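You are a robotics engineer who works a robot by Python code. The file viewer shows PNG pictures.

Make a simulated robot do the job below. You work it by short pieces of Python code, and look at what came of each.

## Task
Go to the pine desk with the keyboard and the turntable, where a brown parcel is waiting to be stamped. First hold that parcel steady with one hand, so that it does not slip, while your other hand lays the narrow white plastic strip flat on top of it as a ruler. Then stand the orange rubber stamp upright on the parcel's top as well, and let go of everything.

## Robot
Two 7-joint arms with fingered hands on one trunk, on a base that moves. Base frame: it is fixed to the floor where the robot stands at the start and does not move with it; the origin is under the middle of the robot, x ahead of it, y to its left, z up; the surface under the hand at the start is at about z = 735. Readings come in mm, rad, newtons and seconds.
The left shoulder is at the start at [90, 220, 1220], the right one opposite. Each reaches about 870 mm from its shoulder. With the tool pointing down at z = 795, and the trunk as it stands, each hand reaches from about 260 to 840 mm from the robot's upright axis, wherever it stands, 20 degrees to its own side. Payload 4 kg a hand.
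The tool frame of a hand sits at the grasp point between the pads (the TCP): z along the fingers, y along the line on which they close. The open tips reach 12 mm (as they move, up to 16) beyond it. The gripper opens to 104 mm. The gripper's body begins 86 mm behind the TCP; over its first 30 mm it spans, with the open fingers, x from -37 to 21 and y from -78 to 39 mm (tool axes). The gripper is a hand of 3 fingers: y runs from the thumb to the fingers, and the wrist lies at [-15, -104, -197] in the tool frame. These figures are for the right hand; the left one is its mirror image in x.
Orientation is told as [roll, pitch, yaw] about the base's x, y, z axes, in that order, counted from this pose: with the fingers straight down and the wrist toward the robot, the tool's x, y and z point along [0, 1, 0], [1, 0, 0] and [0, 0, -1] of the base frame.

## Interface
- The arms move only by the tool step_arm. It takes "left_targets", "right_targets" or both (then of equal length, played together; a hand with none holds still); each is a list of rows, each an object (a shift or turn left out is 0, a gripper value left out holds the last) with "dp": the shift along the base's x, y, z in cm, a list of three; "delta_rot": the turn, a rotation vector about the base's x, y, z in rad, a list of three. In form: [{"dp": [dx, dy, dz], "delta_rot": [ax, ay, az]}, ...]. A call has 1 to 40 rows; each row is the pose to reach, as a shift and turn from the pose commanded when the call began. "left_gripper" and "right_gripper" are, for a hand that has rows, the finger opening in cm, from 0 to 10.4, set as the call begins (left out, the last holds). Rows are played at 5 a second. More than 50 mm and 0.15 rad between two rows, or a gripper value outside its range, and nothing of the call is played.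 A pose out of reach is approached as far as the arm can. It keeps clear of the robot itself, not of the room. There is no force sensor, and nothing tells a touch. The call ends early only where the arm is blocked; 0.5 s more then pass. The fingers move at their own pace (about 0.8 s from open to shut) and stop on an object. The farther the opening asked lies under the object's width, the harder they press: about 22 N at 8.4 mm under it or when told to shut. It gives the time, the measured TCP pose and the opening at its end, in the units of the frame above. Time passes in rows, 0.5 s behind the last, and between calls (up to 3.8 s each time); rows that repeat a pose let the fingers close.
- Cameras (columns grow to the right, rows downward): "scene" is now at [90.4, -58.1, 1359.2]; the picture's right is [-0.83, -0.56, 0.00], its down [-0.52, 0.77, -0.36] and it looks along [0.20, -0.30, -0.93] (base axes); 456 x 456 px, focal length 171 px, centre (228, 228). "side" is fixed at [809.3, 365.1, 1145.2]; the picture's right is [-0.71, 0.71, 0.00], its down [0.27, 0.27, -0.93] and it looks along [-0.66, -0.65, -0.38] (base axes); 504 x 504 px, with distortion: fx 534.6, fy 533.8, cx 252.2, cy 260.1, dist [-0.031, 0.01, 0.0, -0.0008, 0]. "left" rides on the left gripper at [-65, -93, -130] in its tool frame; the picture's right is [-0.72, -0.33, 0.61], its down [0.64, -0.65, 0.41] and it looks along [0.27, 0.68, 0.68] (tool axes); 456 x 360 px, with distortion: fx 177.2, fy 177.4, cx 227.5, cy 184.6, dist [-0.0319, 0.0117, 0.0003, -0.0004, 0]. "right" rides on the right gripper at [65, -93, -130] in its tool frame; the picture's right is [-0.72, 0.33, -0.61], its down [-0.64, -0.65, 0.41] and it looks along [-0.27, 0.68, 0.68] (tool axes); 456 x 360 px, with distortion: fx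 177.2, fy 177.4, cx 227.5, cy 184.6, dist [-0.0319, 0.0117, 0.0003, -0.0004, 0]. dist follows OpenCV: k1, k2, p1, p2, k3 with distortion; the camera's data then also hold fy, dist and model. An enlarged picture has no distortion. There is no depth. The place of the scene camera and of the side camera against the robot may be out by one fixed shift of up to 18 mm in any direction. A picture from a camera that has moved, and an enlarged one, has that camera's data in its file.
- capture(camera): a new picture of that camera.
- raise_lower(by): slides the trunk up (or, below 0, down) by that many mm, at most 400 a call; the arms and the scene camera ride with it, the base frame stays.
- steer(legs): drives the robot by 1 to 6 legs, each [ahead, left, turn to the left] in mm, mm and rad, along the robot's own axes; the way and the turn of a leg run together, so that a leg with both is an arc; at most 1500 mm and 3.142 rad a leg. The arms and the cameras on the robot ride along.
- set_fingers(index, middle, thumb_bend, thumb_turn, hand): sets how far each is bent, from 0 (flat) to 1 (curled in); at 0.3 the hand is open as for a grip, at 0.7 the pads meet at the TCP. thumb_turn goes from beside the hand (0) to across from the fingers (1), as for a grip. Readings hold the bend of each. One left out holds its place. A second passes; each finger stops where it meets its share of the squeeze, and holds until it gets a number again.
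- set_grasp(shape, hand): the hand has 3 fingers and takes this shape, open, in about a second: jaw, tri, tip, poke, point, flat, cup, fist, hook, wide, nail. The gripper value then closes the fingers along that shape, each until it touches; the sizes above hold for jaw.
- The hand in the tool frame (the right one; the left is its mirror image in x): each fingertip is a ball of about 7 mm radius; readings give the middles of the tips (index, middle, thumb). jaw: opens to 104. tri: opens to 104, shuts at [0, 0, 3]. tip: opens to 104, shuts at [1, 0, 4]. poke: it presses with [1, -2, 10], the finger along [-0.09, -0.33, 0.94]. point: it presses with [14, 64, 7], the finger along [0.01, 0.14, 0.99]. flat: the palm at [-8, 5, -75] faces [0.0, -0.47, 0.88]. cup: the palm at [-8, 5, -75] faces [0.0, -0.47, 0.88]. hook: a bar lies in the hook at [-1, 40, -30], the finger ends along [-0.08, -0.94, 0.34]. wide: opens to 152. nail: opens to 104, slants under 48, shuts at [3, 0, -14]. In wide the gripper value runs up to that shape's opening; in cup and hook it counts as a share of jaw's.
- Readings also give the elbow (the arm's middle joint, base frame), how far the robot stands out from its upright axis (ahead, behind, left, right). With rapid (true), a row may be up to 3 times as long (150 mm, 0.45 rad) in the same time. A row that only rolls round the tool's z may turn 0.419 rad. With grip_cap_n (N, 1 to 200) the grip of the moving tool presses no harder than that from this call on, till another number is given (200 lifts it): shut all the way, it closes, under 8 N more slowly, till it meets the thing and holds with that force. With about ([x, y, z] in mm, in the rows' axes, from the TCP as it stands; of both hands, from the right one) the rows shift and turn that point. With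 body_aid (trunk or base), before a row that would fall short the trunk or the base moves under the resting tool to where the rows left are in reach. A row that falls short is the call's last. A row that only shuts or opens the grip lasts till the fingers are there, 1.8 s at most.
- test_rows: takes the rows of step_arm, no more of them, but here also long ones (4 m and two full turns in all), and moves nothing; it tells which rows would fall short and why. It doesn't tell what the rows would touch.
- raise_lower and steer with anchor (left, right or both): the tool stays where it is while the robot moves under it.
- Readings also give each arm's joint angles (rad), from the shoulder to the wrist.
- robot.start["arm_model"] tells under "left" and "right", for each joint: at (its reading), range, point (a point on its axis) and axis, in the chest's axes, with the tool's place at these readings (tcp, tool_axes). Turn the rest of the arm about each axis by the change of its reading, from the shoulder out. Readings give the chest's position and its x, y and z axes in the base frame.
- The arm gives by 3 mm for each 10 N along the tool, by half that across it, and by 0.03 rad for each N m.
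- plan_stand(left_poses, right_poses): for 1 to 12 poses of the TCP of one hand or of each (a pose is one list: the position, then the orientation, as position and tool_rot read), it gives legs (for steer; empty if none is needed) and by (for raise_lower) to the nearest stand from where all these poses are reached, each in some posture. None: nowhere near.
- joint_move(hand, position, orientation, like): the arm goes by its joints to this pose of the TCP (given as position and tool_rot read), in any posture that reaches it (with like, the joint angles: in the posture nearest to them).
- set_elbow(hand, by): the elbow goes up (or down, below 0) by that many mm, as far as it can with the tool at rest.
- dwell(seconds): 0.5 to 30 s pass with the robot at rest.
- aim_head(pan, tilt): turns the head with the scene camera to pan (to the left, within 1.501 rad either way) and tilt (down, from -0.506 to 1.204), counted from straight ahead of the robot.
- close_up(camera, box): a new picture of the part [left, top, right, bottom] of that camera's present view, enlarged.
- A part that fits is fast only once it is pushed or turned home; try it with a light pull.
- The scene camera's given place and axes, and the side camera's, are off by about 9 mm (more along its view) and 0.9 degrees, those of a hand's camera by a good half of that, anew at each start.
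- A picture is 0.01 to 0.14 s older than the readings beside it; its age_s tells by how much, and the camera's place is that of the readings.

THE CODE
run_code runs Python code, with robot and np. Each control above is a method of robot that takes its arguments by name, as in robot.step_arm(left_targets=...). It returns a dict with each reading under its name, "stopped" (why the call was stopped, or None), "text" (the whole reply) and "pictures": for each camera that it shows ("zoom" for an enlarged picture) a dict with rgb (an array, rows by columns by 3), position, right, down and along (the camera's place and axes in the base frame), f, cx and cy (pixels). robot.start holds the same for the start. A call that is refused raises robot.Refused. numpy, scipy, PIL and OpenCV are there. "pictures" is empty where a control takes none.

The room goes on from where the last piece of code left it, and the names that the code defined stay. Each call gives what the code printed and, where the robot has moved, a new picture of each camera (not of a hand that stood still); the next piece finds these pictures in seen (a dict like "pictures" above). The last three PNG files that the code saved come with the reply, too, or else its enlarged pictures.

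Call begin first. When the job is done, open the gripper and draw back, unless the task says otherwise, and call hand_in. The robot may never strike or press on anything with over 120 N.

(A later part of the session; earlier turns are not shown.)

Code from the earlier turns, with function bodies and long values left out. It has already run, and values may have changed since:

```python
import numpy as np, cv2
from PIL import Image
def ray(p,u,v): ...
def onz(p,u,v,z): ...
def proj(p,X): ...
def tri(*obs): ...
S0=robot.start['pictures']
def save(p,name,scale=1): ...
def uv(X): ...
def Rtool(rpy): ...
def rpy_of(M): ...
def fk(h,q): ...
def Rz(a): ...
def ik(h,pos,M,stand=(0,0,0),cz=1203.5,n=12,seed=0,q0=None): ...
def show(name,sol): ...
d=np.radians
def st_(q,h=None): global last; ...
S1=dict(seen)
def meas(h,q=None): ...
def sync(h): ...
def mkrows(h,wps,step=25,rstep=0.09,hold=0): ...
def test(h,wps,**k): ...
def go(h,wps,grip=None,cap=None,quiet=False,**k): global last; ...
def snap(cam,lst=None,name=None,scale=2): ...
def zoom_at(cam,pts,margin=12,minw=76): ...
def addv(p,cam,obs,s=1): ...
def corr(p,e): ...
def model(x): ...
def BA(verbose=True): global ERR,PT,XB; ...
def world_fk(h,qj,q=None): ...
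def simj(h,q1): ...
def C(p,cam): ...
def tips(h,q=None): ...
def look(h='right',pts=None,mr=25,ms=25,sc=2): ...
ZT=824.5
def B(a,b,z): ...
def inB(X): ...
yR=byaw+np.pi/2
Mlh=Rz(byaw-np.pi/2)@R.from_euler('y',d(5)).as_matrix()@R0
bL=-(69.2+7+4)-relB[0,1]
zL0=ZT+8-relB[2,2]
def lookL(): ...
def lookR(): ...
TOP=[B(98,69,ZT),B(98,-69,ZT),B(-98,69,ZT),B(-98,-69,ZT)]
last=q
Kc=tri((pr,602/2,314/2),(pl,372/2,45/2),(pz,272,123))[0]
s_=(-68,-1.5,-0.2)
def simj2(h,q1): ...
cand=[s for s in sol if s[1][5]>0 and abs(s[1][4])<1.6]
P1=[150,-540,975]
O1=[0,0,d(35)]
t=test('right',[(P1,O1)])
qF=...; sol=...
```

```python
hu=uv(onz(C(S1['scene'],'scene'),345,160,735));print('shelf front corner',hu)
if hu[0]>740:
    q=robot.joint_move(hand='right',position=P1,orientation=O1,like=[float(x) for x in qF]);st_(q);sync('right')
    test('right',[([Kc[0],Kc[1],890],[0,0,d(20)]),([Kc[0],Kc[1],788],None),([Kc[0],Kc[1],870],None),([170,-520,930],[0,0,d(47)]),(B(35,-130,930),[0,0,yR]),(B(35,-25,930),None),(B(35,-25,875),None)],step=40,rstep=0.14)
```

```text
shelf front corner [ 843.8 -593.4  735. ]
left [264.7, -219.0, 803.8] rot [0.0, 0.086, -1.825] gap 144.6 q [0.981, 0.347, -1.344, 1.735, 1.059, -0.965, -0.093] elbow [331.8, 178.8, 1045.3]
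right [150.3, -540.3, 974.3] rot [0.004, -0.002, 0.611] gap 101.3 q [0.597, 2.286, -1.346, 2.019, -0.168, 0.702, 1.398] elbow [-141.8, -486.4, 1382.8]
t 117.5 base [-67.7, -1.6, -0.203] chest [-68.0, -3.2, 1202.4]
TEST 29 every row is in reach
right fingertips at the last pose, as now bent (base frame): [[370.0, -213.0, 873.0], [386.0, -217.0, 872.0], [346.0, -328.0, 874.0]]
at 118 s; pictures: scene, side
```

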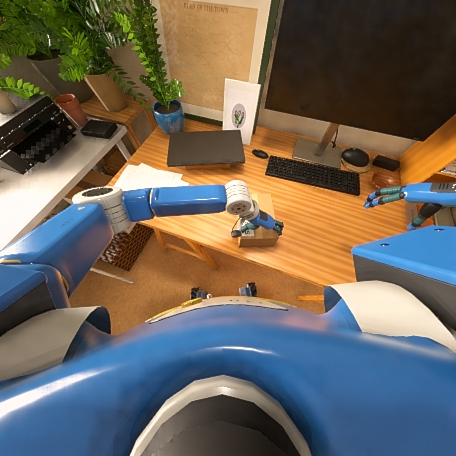

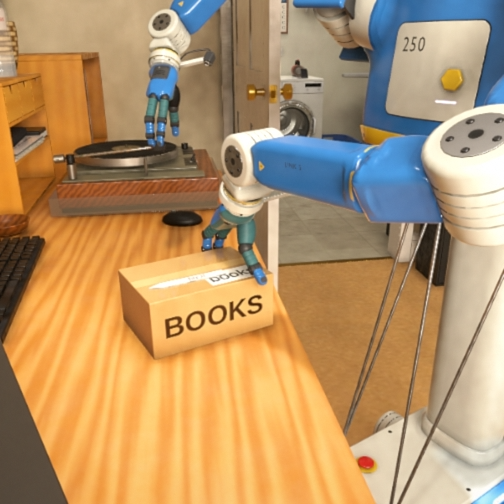

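```python
Mk=Rtool([0,0,d(20)]);Gk=np.array([Kc[0],Kc[1],0])-Mk@np.array([-1.5,0,0])
q=go('right',[([Gk[0],Gk[1],885],Mk,25)],grip=6.0,hold=1)
q=go('right',[([Gk[0],Gk[1],835],None,12)],hold=1)
print(q['right_fingertips'],tips('right'))
def lookK(c=None):
    T=tips('right');c=Kc if c is None else c
    pts=[T[0],T[2],[c[0],c[1],c[2]+5],[c[0],c[1],c[2]-70]]
    a_=zoom_at('right',pts,margin=22);save(a_,'v0.png',2)
    b_=zoom_at('left',pts,margin=10);save(b_,'v1.png',2)
    return a_,b_
zk1,zk2=lookK()
```

```text
right [-49.2, -589.0, 885.3] rot [-0.005, -0.005, 0.352] gap 59.5 q [0.831, 2.321, -2.183, 1.848, 0.258, 0.771, 0.686] elbow [-178.4, -476.5, 1359.1] t 119.8
right [-49.7, -588.0, 835.5] rot [-0.005, -0.003, 0.353] gap 59.5 q [0.892, 2.155, -2.351, 1.768, 0.468, 0.757, 0.482] elbow [-152.4, -506.6, 1328.2] t 121.2
[[6.2, 37.4, 4.2], [-10.2, 37.4, 4.0], [0.3, -36.9, 3.4]] [[ -16.7 -569.3  831.4]
 [ -11.1 -584.7  831.7]
 [ -84.4 -600.5  832. ]]
at 121 s; pictures: scene, right, side, v0.png, v1.png
```

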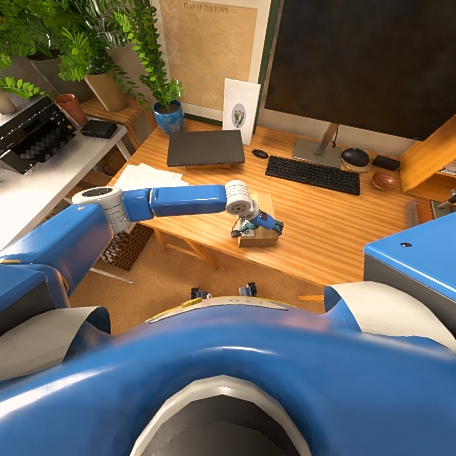

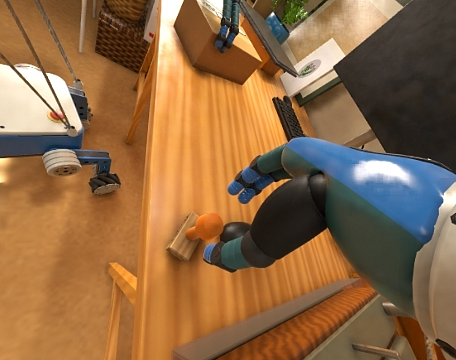

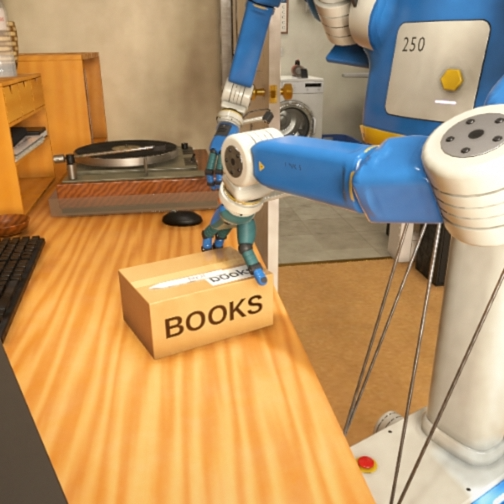

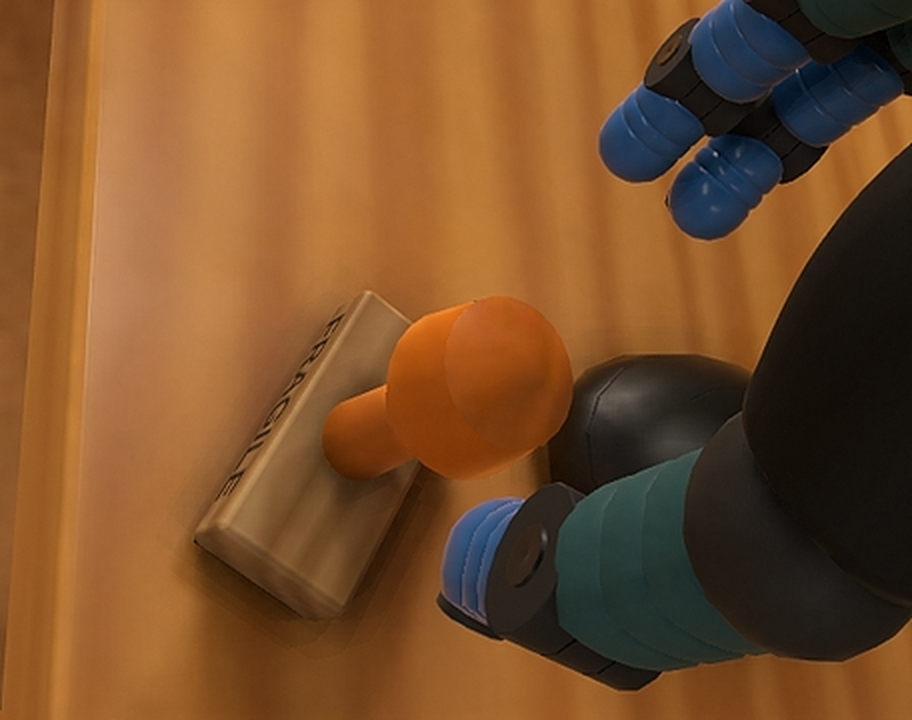

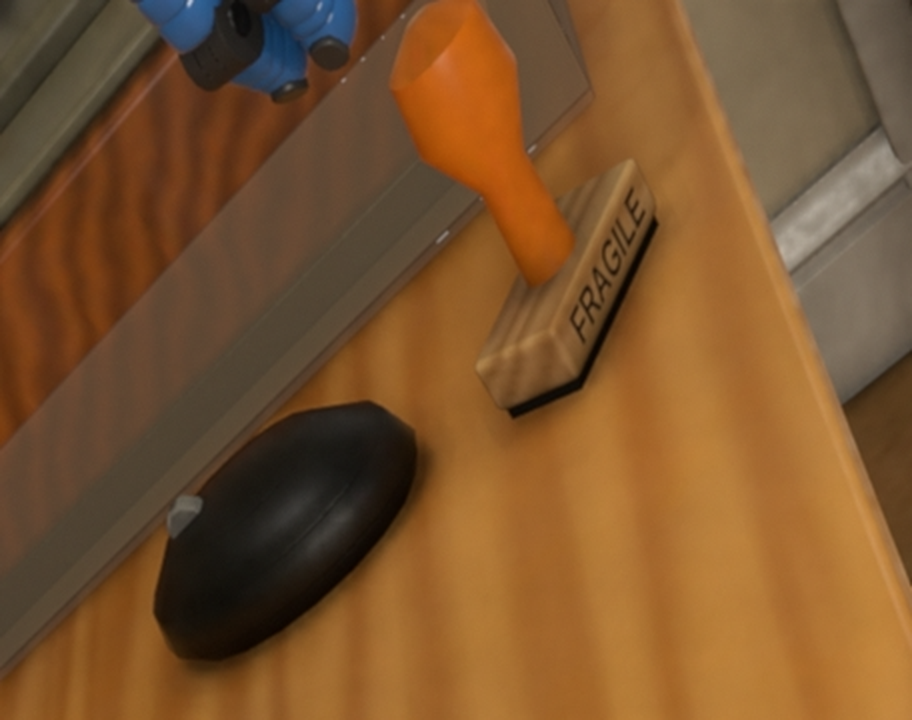

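```python
pr=C(zk1,'right');print('knob',onz(pr,508/2,372/2,805.8),'neck',onz(pr,362/2,440/2,753.3))
q=go('right',[([Gk[0],Gk[1],796],None,8)],hold=2)
print(q['right_fingertips'],tips('right'))
zk1,zk2=lookK()
```

```text
knob [ -49.5 -588.7  805.8] neck [ -48.5 -589.3  753.3]
right [-49.7, -588.0, 795.8] rot [-0.005, -0.003, 0.352] gap 59.5 q [0.737, 1.986, -2.318, 1.709, 0.728, 0.803, 0.281] elbow [-116.2, -531.4, 1301.1] t 122.7
[[6.2, 37.4, 4.2], [-10.2, 37.4, 4.0], [0.3, -36.9, 3.4]] [[ -16.7 -569.3  791.7]
 [ -11.1 -584.7  792. ]
 [ -84.4 -600.5  792.3]]
at 123 s; pictures: scene, right, side, v0.png, v1.png
```

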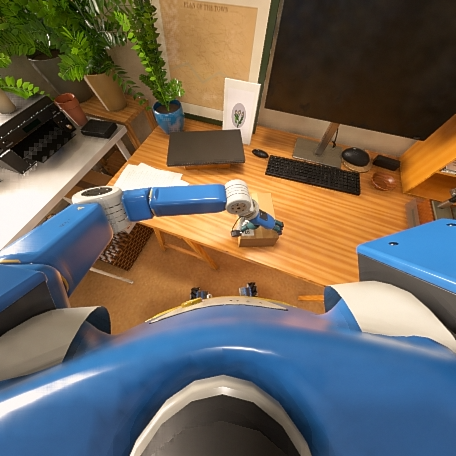

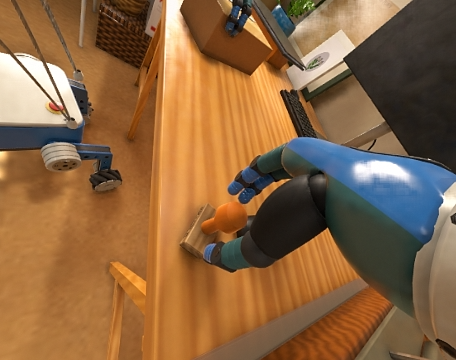

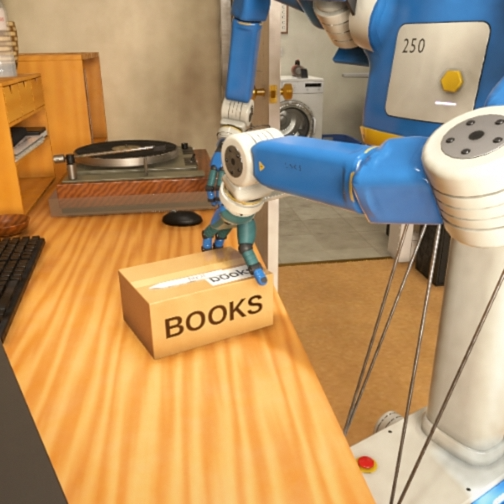

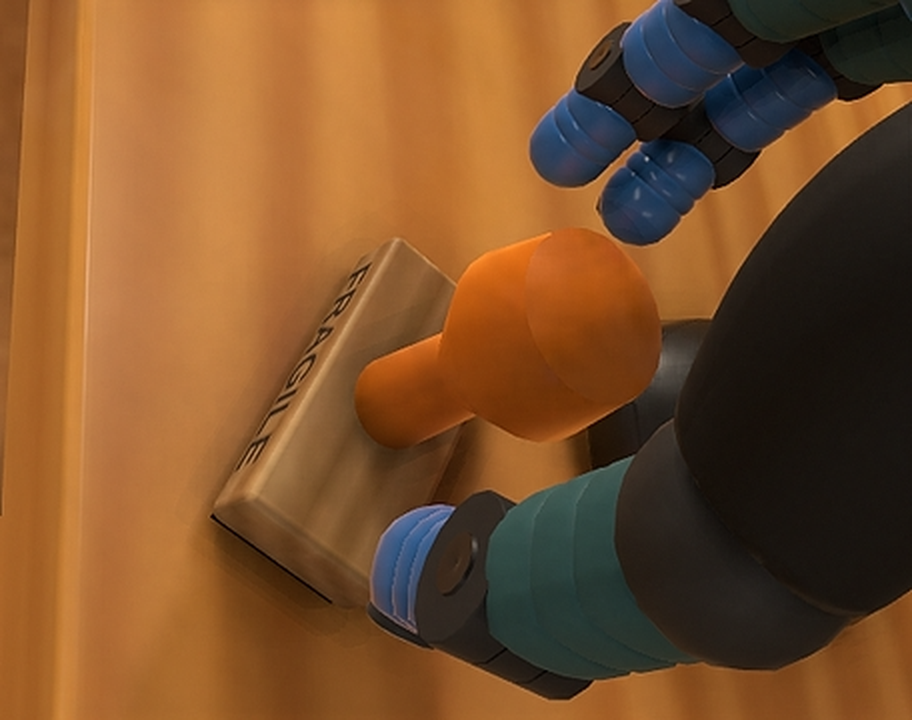

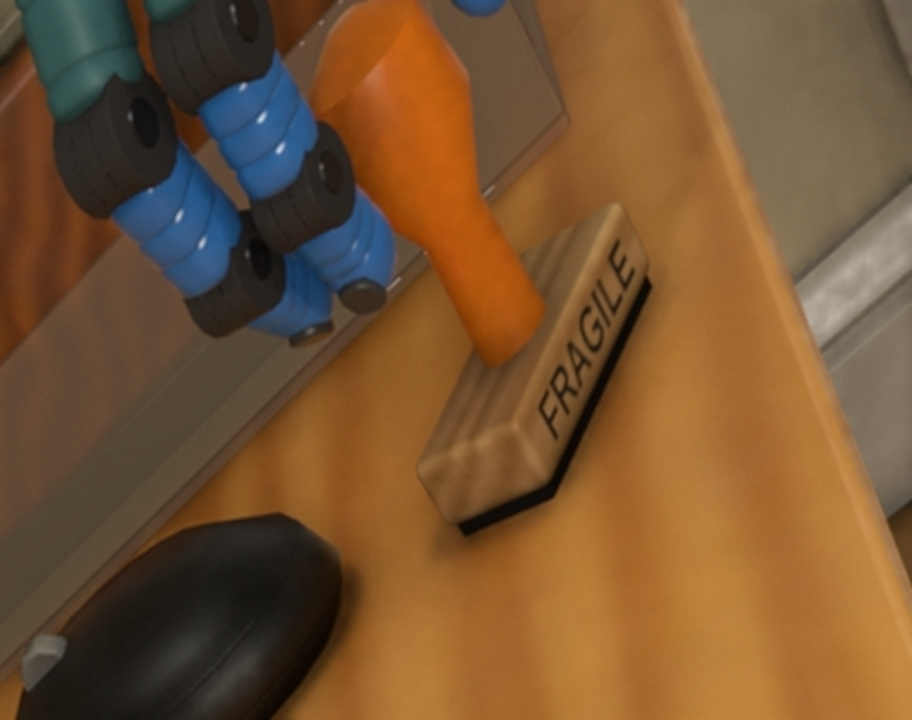

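```python
q=go('right',[([Gk[0],Gk[1],797.5],None,8)],hold=1)
q=go('right',[([Gk[0],Gk[1],797.5],None,8)],grip=0,cap=7,hold=10)
print(q['right_fingertips'],q['right_bend'],tips('right'));zgrip=q['right_position'][2]
if 20<q['right_finger_gap']<32:
    q=go('right',[([Gk[0],Gk[1],813],None,5)],hold=2)
    print(q['right_fingertips'],'L',q['left_position'],q['left_finger_gap'])
zk1,zk2=lookK(Kc+[0,0,12])
```

```text
right [-49.0, -588.6, 797.3] rot [-0.005, -0.003, 0.352] gap 59.5 q [0.737, 1.993, -2.314, 1.714, 0.719, 0.799, 0.288] elbow [-121.7, -525.8, 1301.8] t 123.5
right [-49.0, -588.7, 797.3] rot [-0.005, -0.003, 0.352] gap 22.2 q [0.737, 1.993, -2.314, 1.714, 0.719, 0.799, 0.286] elbow [-121.7, -525.8, 1301.8] t 127.2
[[6.4, 15.9, 4.2], [-11.1, 17.1, 4.0], [0.0, -21.7, 2.9]] [0.63, 0.62, 0.6, 1.0] [[ -36.3 -577.2  793.1]
 [ -29.1 -593.2  793.4]
 [ -69.4 -596.2  794.3]]
right [-49.4, -587.4, 813.9] rot [-0.005, -0.003, 0.352] gap 23.3 q [0.611, 2.042, -2.169, 1.749, 0.681, 0.796, 0.325] elbow [-122.9, -526.8, 1311.4] t 128.7
[[6.4, 15.9, 4.2], [-11.1, 17.1, 4.0], [0.0, -21.7, 2.9]] L [264.7, -219.0, 803.9] 146.0
at 129 s; pictures: scene, right, side, v0.png, v1.png
```

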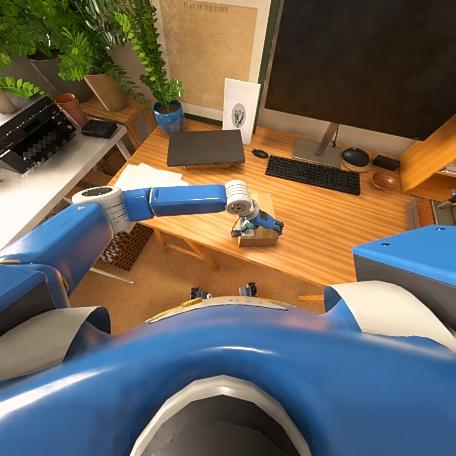

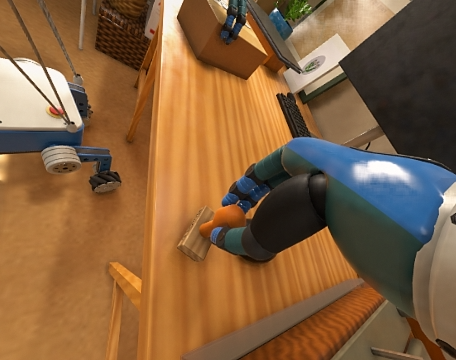

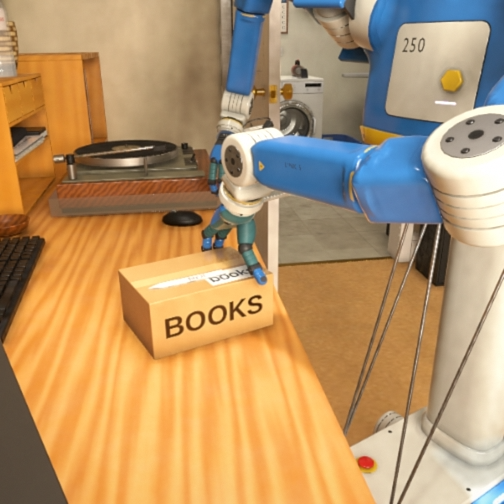

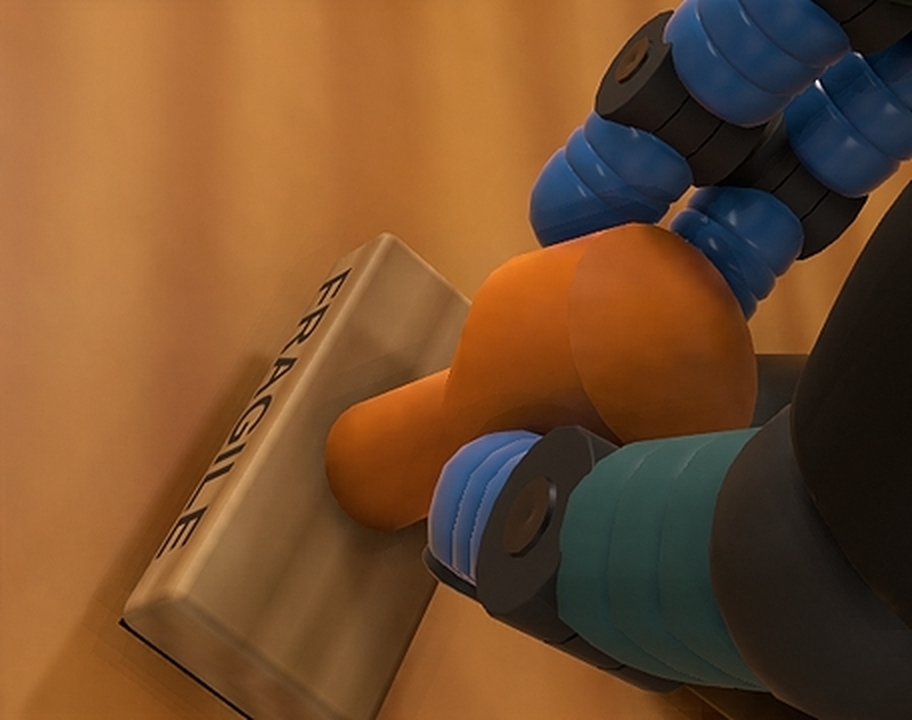

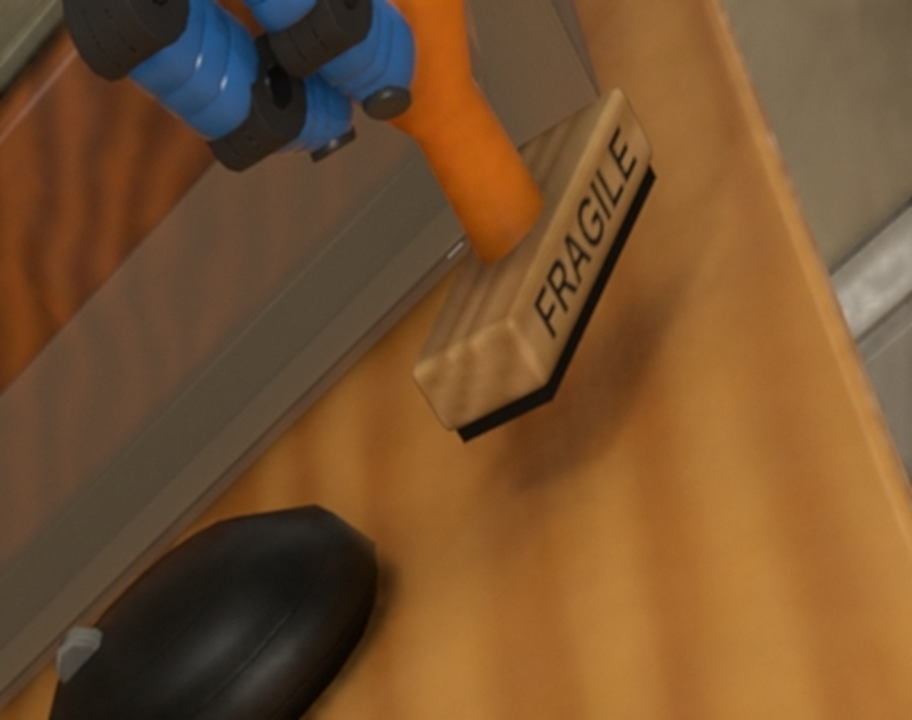

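```python
aK,bK=32,-22
w1=[([Gk[0],Gk[1],870],None,12),([170,-520,915],[0,0,d(47)],18)]
w2=[(B(aK+5,-140,925),[0,0,yR],18),(B(aK,bK,922),None,14)]
t=test('right',w1+w2,rstep=0.07)
if 'every row' in t['text']:
    q=go('right',w1,rstep=0.07);print(q['right_fingertips'])
    if q['right_finger_gap']>18:
        q=go('right',w2,rstep=0.07,hold=2);print(q['right_fingertips'],'L',q['left_position'],q['left_finger_gap'])
def lookS():
    p,M=meas('right');pts=[p+[0,0,15],B(aK-30,bK,ZT),B(aK+30,bK,ZT),B(aK,bK+35,ZT),B(aK,bK-35,ZT)]
    a_=zoom_at('side',pts,margin=16,minw=84);save(a_,'v0.png',2)
    b_=zoom_at('right',pts,margin=22);save(b_,'v1.png',2)
    return a_,b_
zs3,zh3=lookS()
```

```text
TEST 39 every row is in reach
right fingertips at the last pose, as now bent (base frame): [[357.0, -251.0, 919.0], [373.0, -254.0, 919.0], [352.0, -288.0, 920.0]]
right [169.2, -519.4, 914.7] rot [0.001, 0.001, 0.816] gap 22.9 q [0.384, 2.1, -1.162, 1.963, -0.234, 0.674, 1.285] elbow [-103.1, -517.3, 1342.8] t 132.7
[[6.4, 15.9, 4.2], [-11.1, 17.1, 4.0], [0.0, -21.7, 2.9]]
right [359.1, -268.4, 922.0] rot [-0.004, -0.002, 1.312] gap 22.2 q [0.892, 1.286, -1.056, 1.953, -1.251, 0.925, 2.278] elbow [74.6, -537.7, 1180.3] t 137.4
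[[6.4, 15.9, 4.2], [-11.1, 17.1, 4.0], [-0.9, -21.2, 3.4]] L [264.9, -218.9, 803.8] 146.8
at 137 s; pictures: scene, right, side, v0.png, v1.png
```

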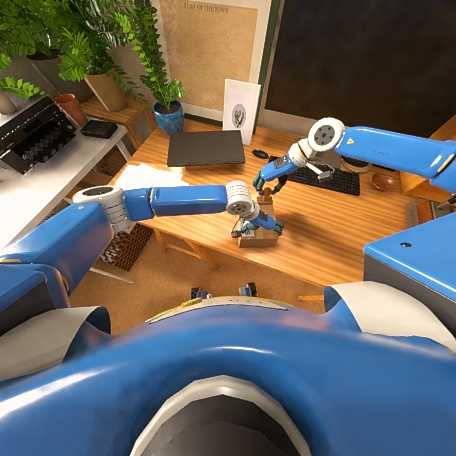

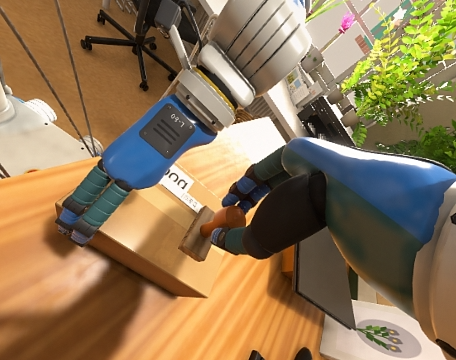

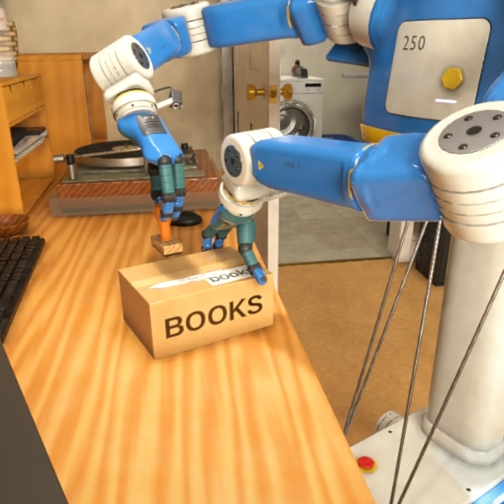

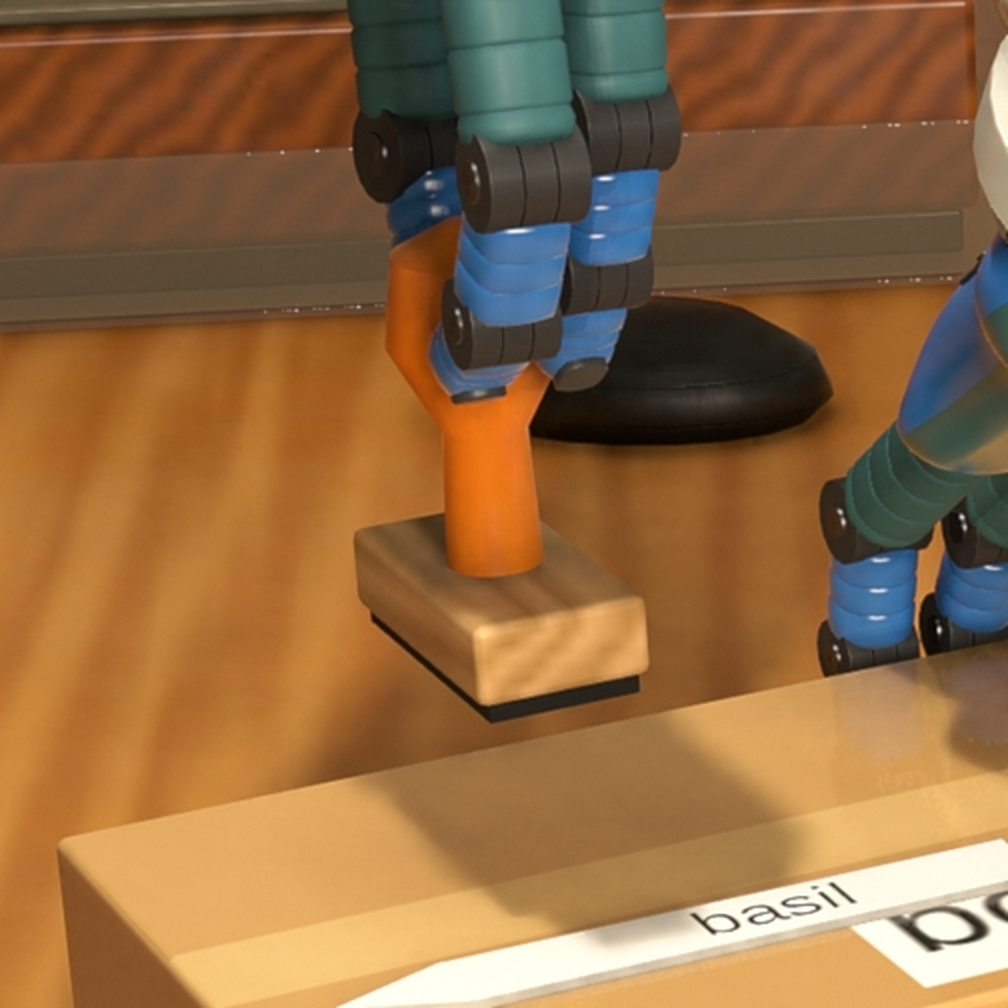

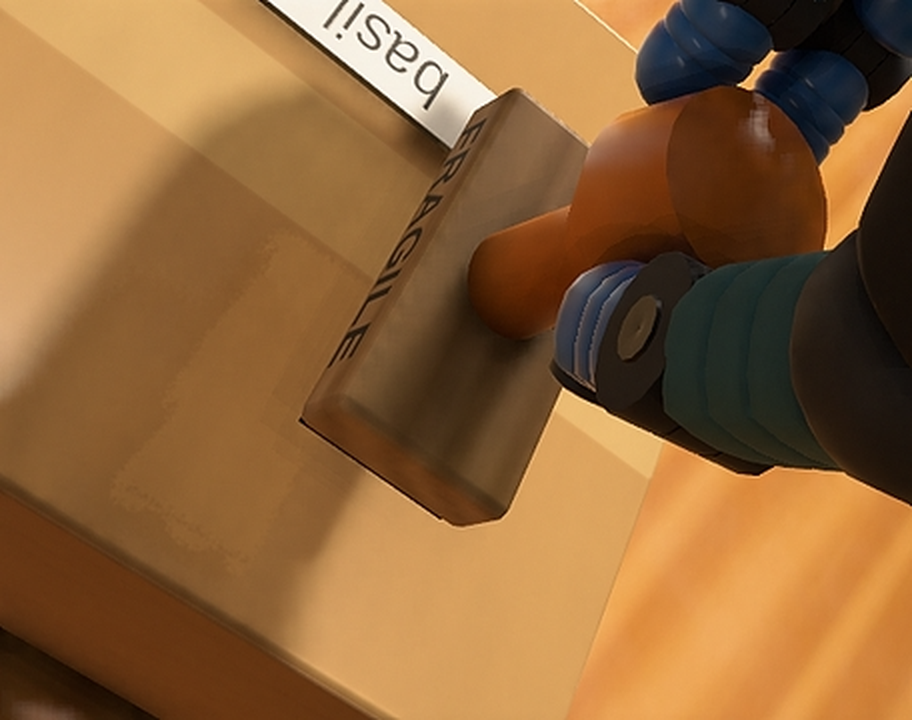

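```python
q=go('right',[(B(aK,bK,893),None,6)],hold=1)
for zc in (889,887,885.5,884.3):
    q=go('right',[(B(aK,bK,zc),None,2)],hold=1,quiet=True)
    print(zc,q['right_position'],q['right_finger_gap'],q['right_fingertips'],'L',q['left_position'],q['left_finger_gap'])
    if q['right_position'][2]-zc>1.7 and zc<887: break
zs3,zh3=lookS()
```

```text
right [358.8, -267.2, 894.5] rot [-0.004, -0.004, 1.312] gap 22.2 q [0.853, 1.255, -1.08, 1.923, -1.285, 0.888, 2.248] elbow [75.3, -535.4, 1164.5] t 138.9
889 [358.2, -267.8, 889.5] 22.2 [[6.4, 15.9, 4.2], [-11.1, 17.1, 4.0], [-0.9, -21.2, 3.4]] L [264.9, -218.7, 803.8] 145.1
887 [358.7, -268.5, 888.3] 22.2 [[6.4, 15.9, 4.2], [-11.1, 17.1, 4.0], [-0.9, -21.2, 3.4]] L [264.8, -218.8, 803.7] 146.0
885.5 [358.3, -267.2, 888.1] 22.3 [[6.4, 15.9, 4.2], [-11.1, 17.1, 4.0], [-0.9, -21.2, 3.4]] L [264.8, -218.8, 803.8] 146.0
at 141 s; pictures: scene, right, side, v0.png, v1.png
```

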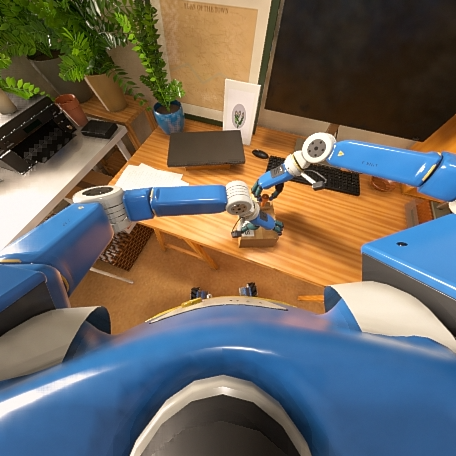

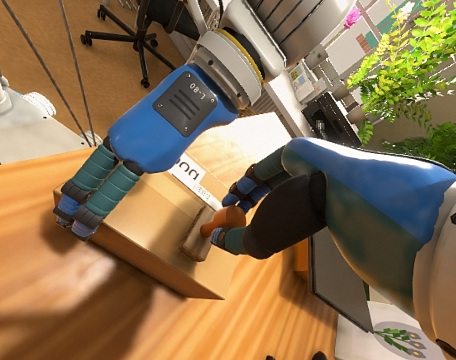

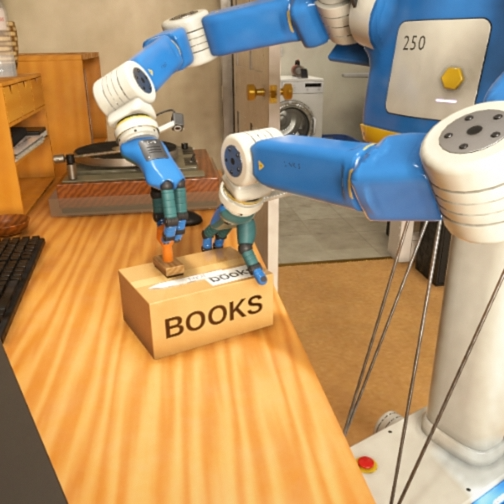

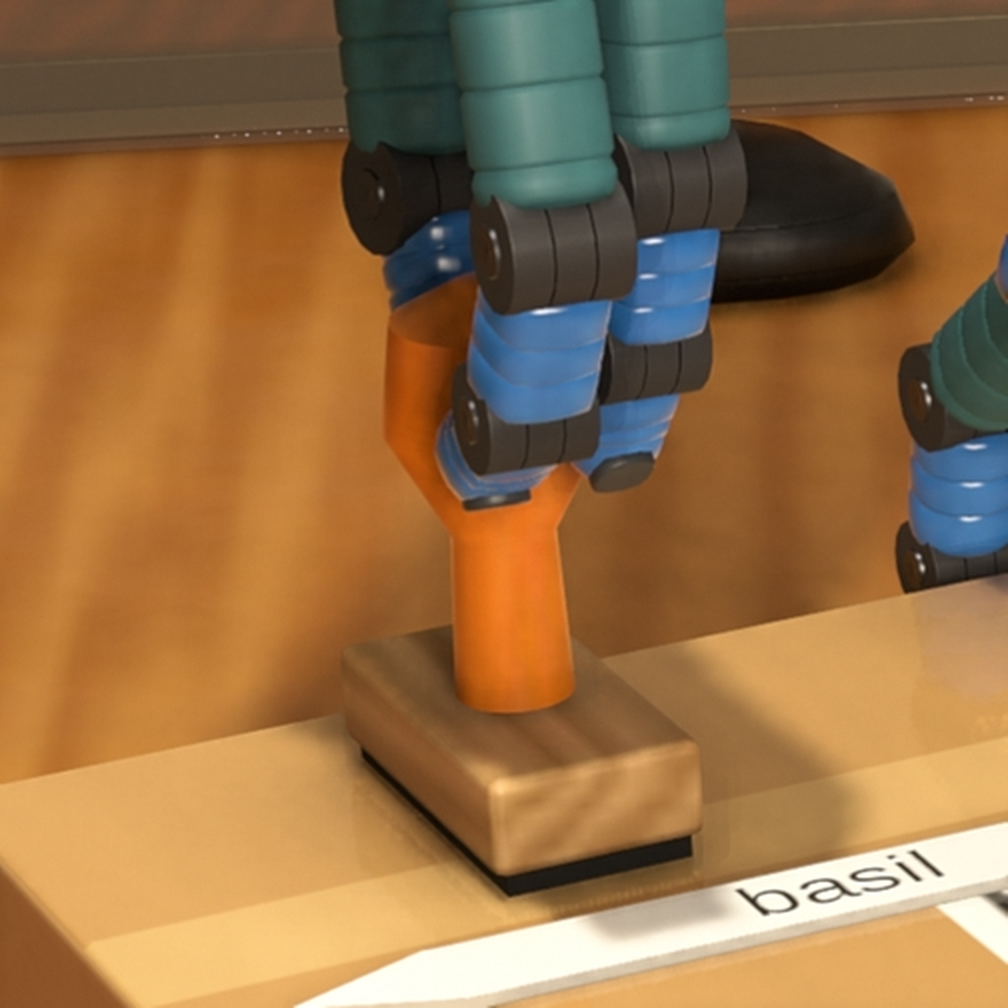

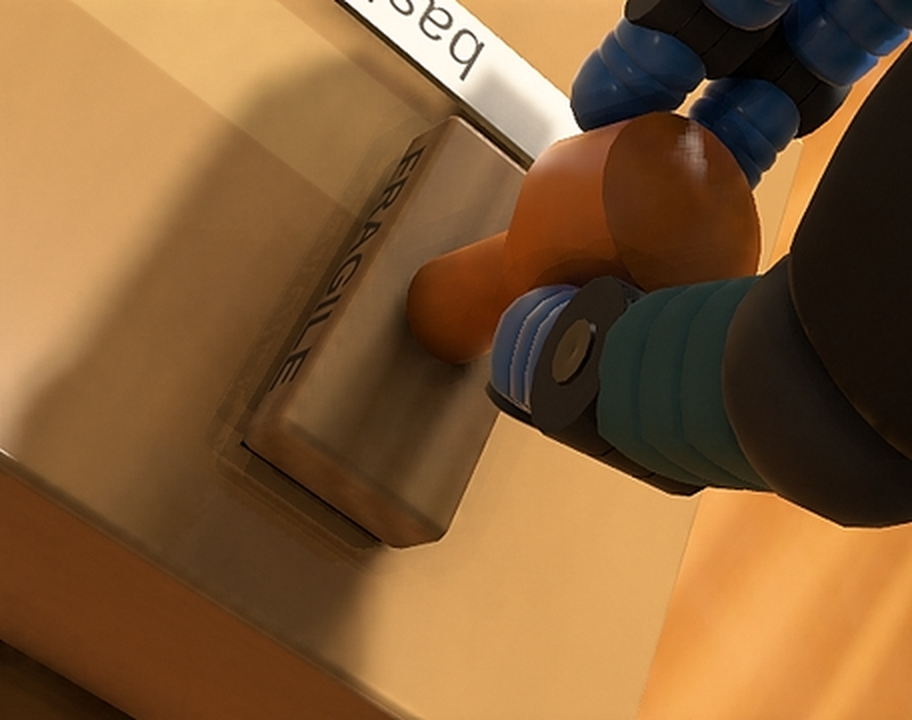

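```python
q=go('right',[(B(aK,bK,886.3),None,2)],grip=3.4,hold=5)
q=go('right',[(B(aK,bK,886.3),None,2)],grip=6.0,hold=4)
print(q['right_fingertips'])
if q['right_finger_gap']>50:
    q=go('right',[(B(aK,bK,915),None,7),(B(aK,bK,955),None,14)],hold=1)
zs2=zoom_at('side',TOP+[B(aK,bK,905)],margin=8);save(zs2,'v0.png',2)
```

```text
right [358.1, -267.0, 888.0] rot [-0.004, -0.004, 1.312] gap 32.7 q [0.846, 1.246, -1.087, 1.916, -1.295, 0.88, 2.243] elbow [77.6, -534.8, 1160.1] t 142.7
right [358.1, -267.0, 887.9] rot [-0.004, -0.004, 1.312] gap 59.1 q [0.846, 1.244, -1.087, 1.916, -1.295, 0.88, 2.243] elbow [77.6, -534.8, 1160.1] t 144.5
[[6.4, 37.2, 3.6], [-11.4, 36.8, 4.0], [-0.2, -37.8, 3.5]]
right [358.6, -267.7, 954.2] rot [-0.008, -0.005, 1.311] gap 59.1 q [0.93, 1.319, -1.018, 1.979, -1.21, 0.969, 2.309] elbow [71.6, -537.6, 1196.9] t 146.5
at 147 s; pictures: scene, right, side, v0.png
```

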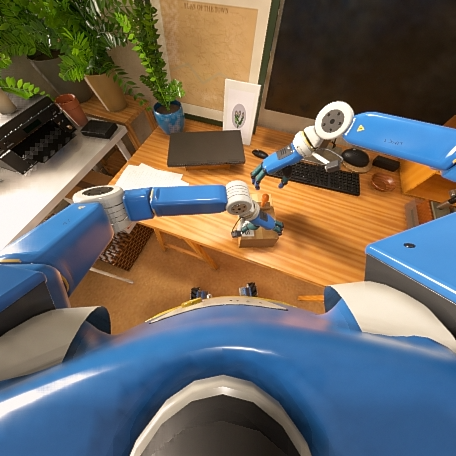

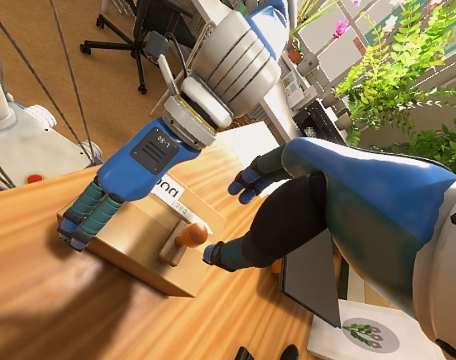

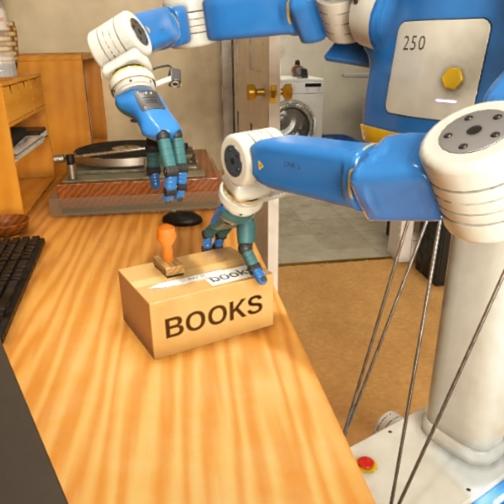

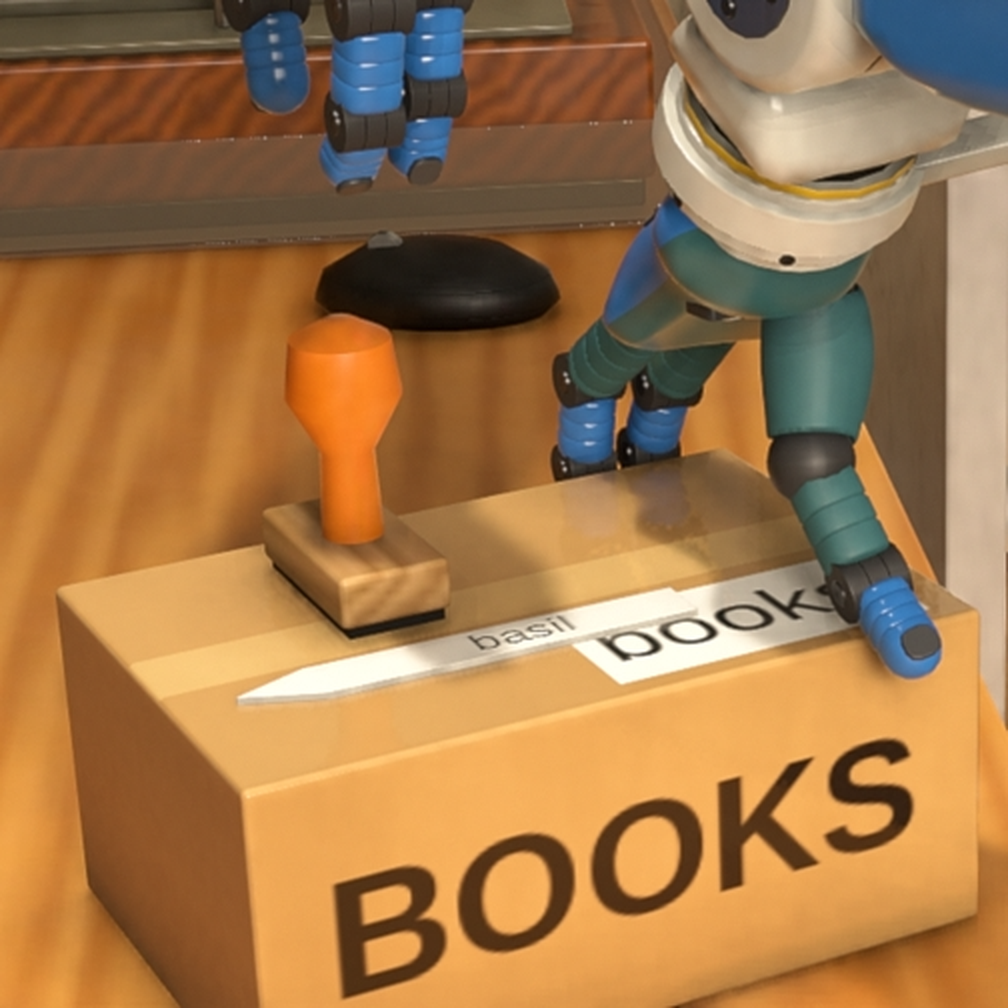

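```python
q=go('right',[(B(20,-180,990),None,25)],grip=10.4)
q=go('left',[(B(-70,bL,zL0-7),Mlh,1)],hold=1)
q=go('left',[(B(-70,bL,zL0-7),Mlh,1)],grip=15.2,hold=5)
print(q['left_fingertips'],[inB(t) for t in tips('left')])
q=go('left',[(B(-70,bL-1.5,zL0-3),Mlh,2)],hold=1)
print(q['left_fingertips'],[inB(t) for t in tips('left')])
z3=zoom_at('right',list(tips('left'))+[PT['C'],PT['D'],PT['D0']],margin=12);save(z3,'v2.png',2)
```

```text
right [305.6, -418.0, 992.1] rot [-0.006, 0.0, 1.311] gap 96.1 q [0.74, 1.667, -0.878, 1.861, -0.843, 1.127, 1.824] elbow [-22.8, -554.3, 1252.4] t 148.4
left [265.9, -218.0, 805.8] rot [-0.002, 0.091, -1.823] gap 144.5 q [0.988, 0.347, -1.353, 1.735, 1.059, -0.96, -0.087] elbow [334.5, 182.9, 1045.6] t 149.1
left [266.5, -216.9, 804.1] rot [-0.001, 0.087, -1.825] gap 151.3 q [0.984, 0.351, -1.354, 1.735, 1.058, -0.955, -0.091] elbow [332.8, 181.2, 1040.1] t 150.9
[[-6.7, 83.6, -13.6], [11.5, 80.7, -11.2], [0.0, -84.0, -15.8]] [array([-76.6, -80.5, 810.4]), array([-58.4, -77.4, 808.2]), array([-70.2,  86.3, 827.1])]
left [265.3, -218.9, 806.7] rot [-0.001, 0.087, -1.825] gap 151.5 q [0.99, 0.347, -1.351, 1.738, 1.061, -0.96, -0.086] elbow [333.7, 180.8, 1048.6] t 152.0
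[[-7.0, 82.6, -16.0], [11.2, 82.6, -12.4], [-0.3, -83.5, -15.4]] [array([-77.5, -82. , 815.5]), array([-59.4, -81.6, 811.9]), array([-71.2,  83.6, 829.3])]
at 152 s; pictures: scene, right, left, side, v2.png
```

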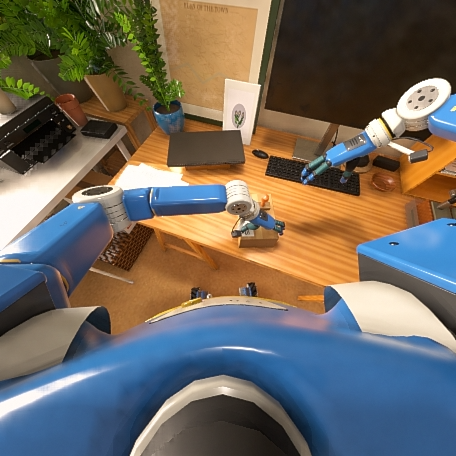

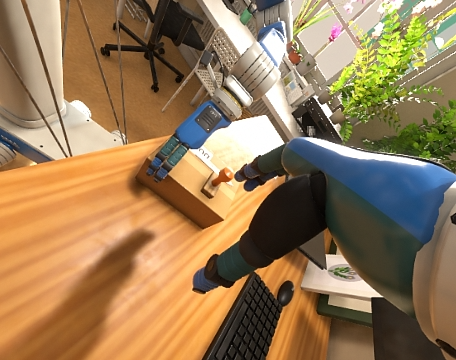

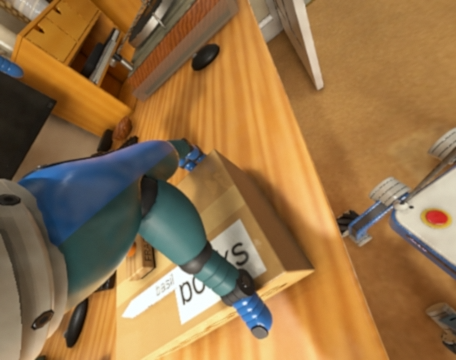

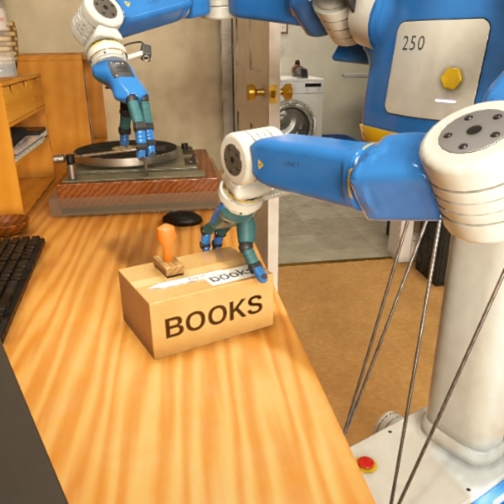

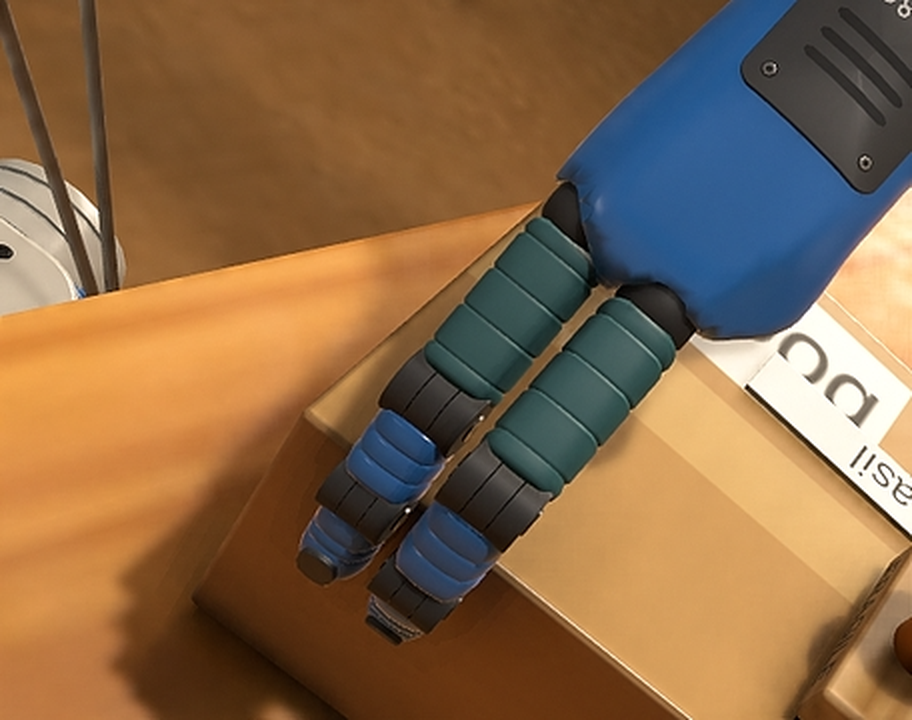

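```python
q=go('left',[(B(-70,bL-1.5,840),Mlh,6),(B(-70,bL,950),None,18)],hold=1)
w=[(B(0,170,990),[0,0,d(-95)],25),([450,80,1010],[0,0,d(-80)],25)]
t=test('left',w)
if 'every row' in t['text']: q=go('left',w,hold=1)
q=robot.dwell(seconds=3);last=q
zs2=zoom_at('side',TOP+[B(aK,bK,905),PT['A0']],margin=8);save(zs2,'v0.png',2)
zc2=zoom_at('scene',TOP+[B(aK,bK,905)],margin=10);save(zc2,'v1.png',2)
a0=S0['side']['rgb'];a1=robot.capture(camera='side')['pictures']['side']['rgb']
Image.fromarray(np.hstack([a0,a1]).astype(np.uint8)).save('v2.png')
```

```text
left [266.4, -216.8, 950.8] rot [-0.001, 0.087, -1.824] gap 151.4 q [1.178, 0.408, -1.154, 1.929, 1.246, -1.176, 0.042] elbow [363.3, 178.3, 1115.7] t 157.2
TEST 15 every row is in reach
left fingertips at the last pose, as now bent (base frame): [[458.0, -1.0, 1024.0], [475.0, 2.0, 1023.0], [435.0, 164.0, 1024.0]]
left [450.1, 80.4, 1009.2] rot [0.0, -0.008, -1.393] gap 151.4 q [0.799, 1.319, -0.7, 2.037, 1.745, -1.052, -0.396] elbow [259.6, 449.6, 1181.5] t 161.2
at 166 s; pictures: scene, left, side, v0.png, v1.png, v2.png
```

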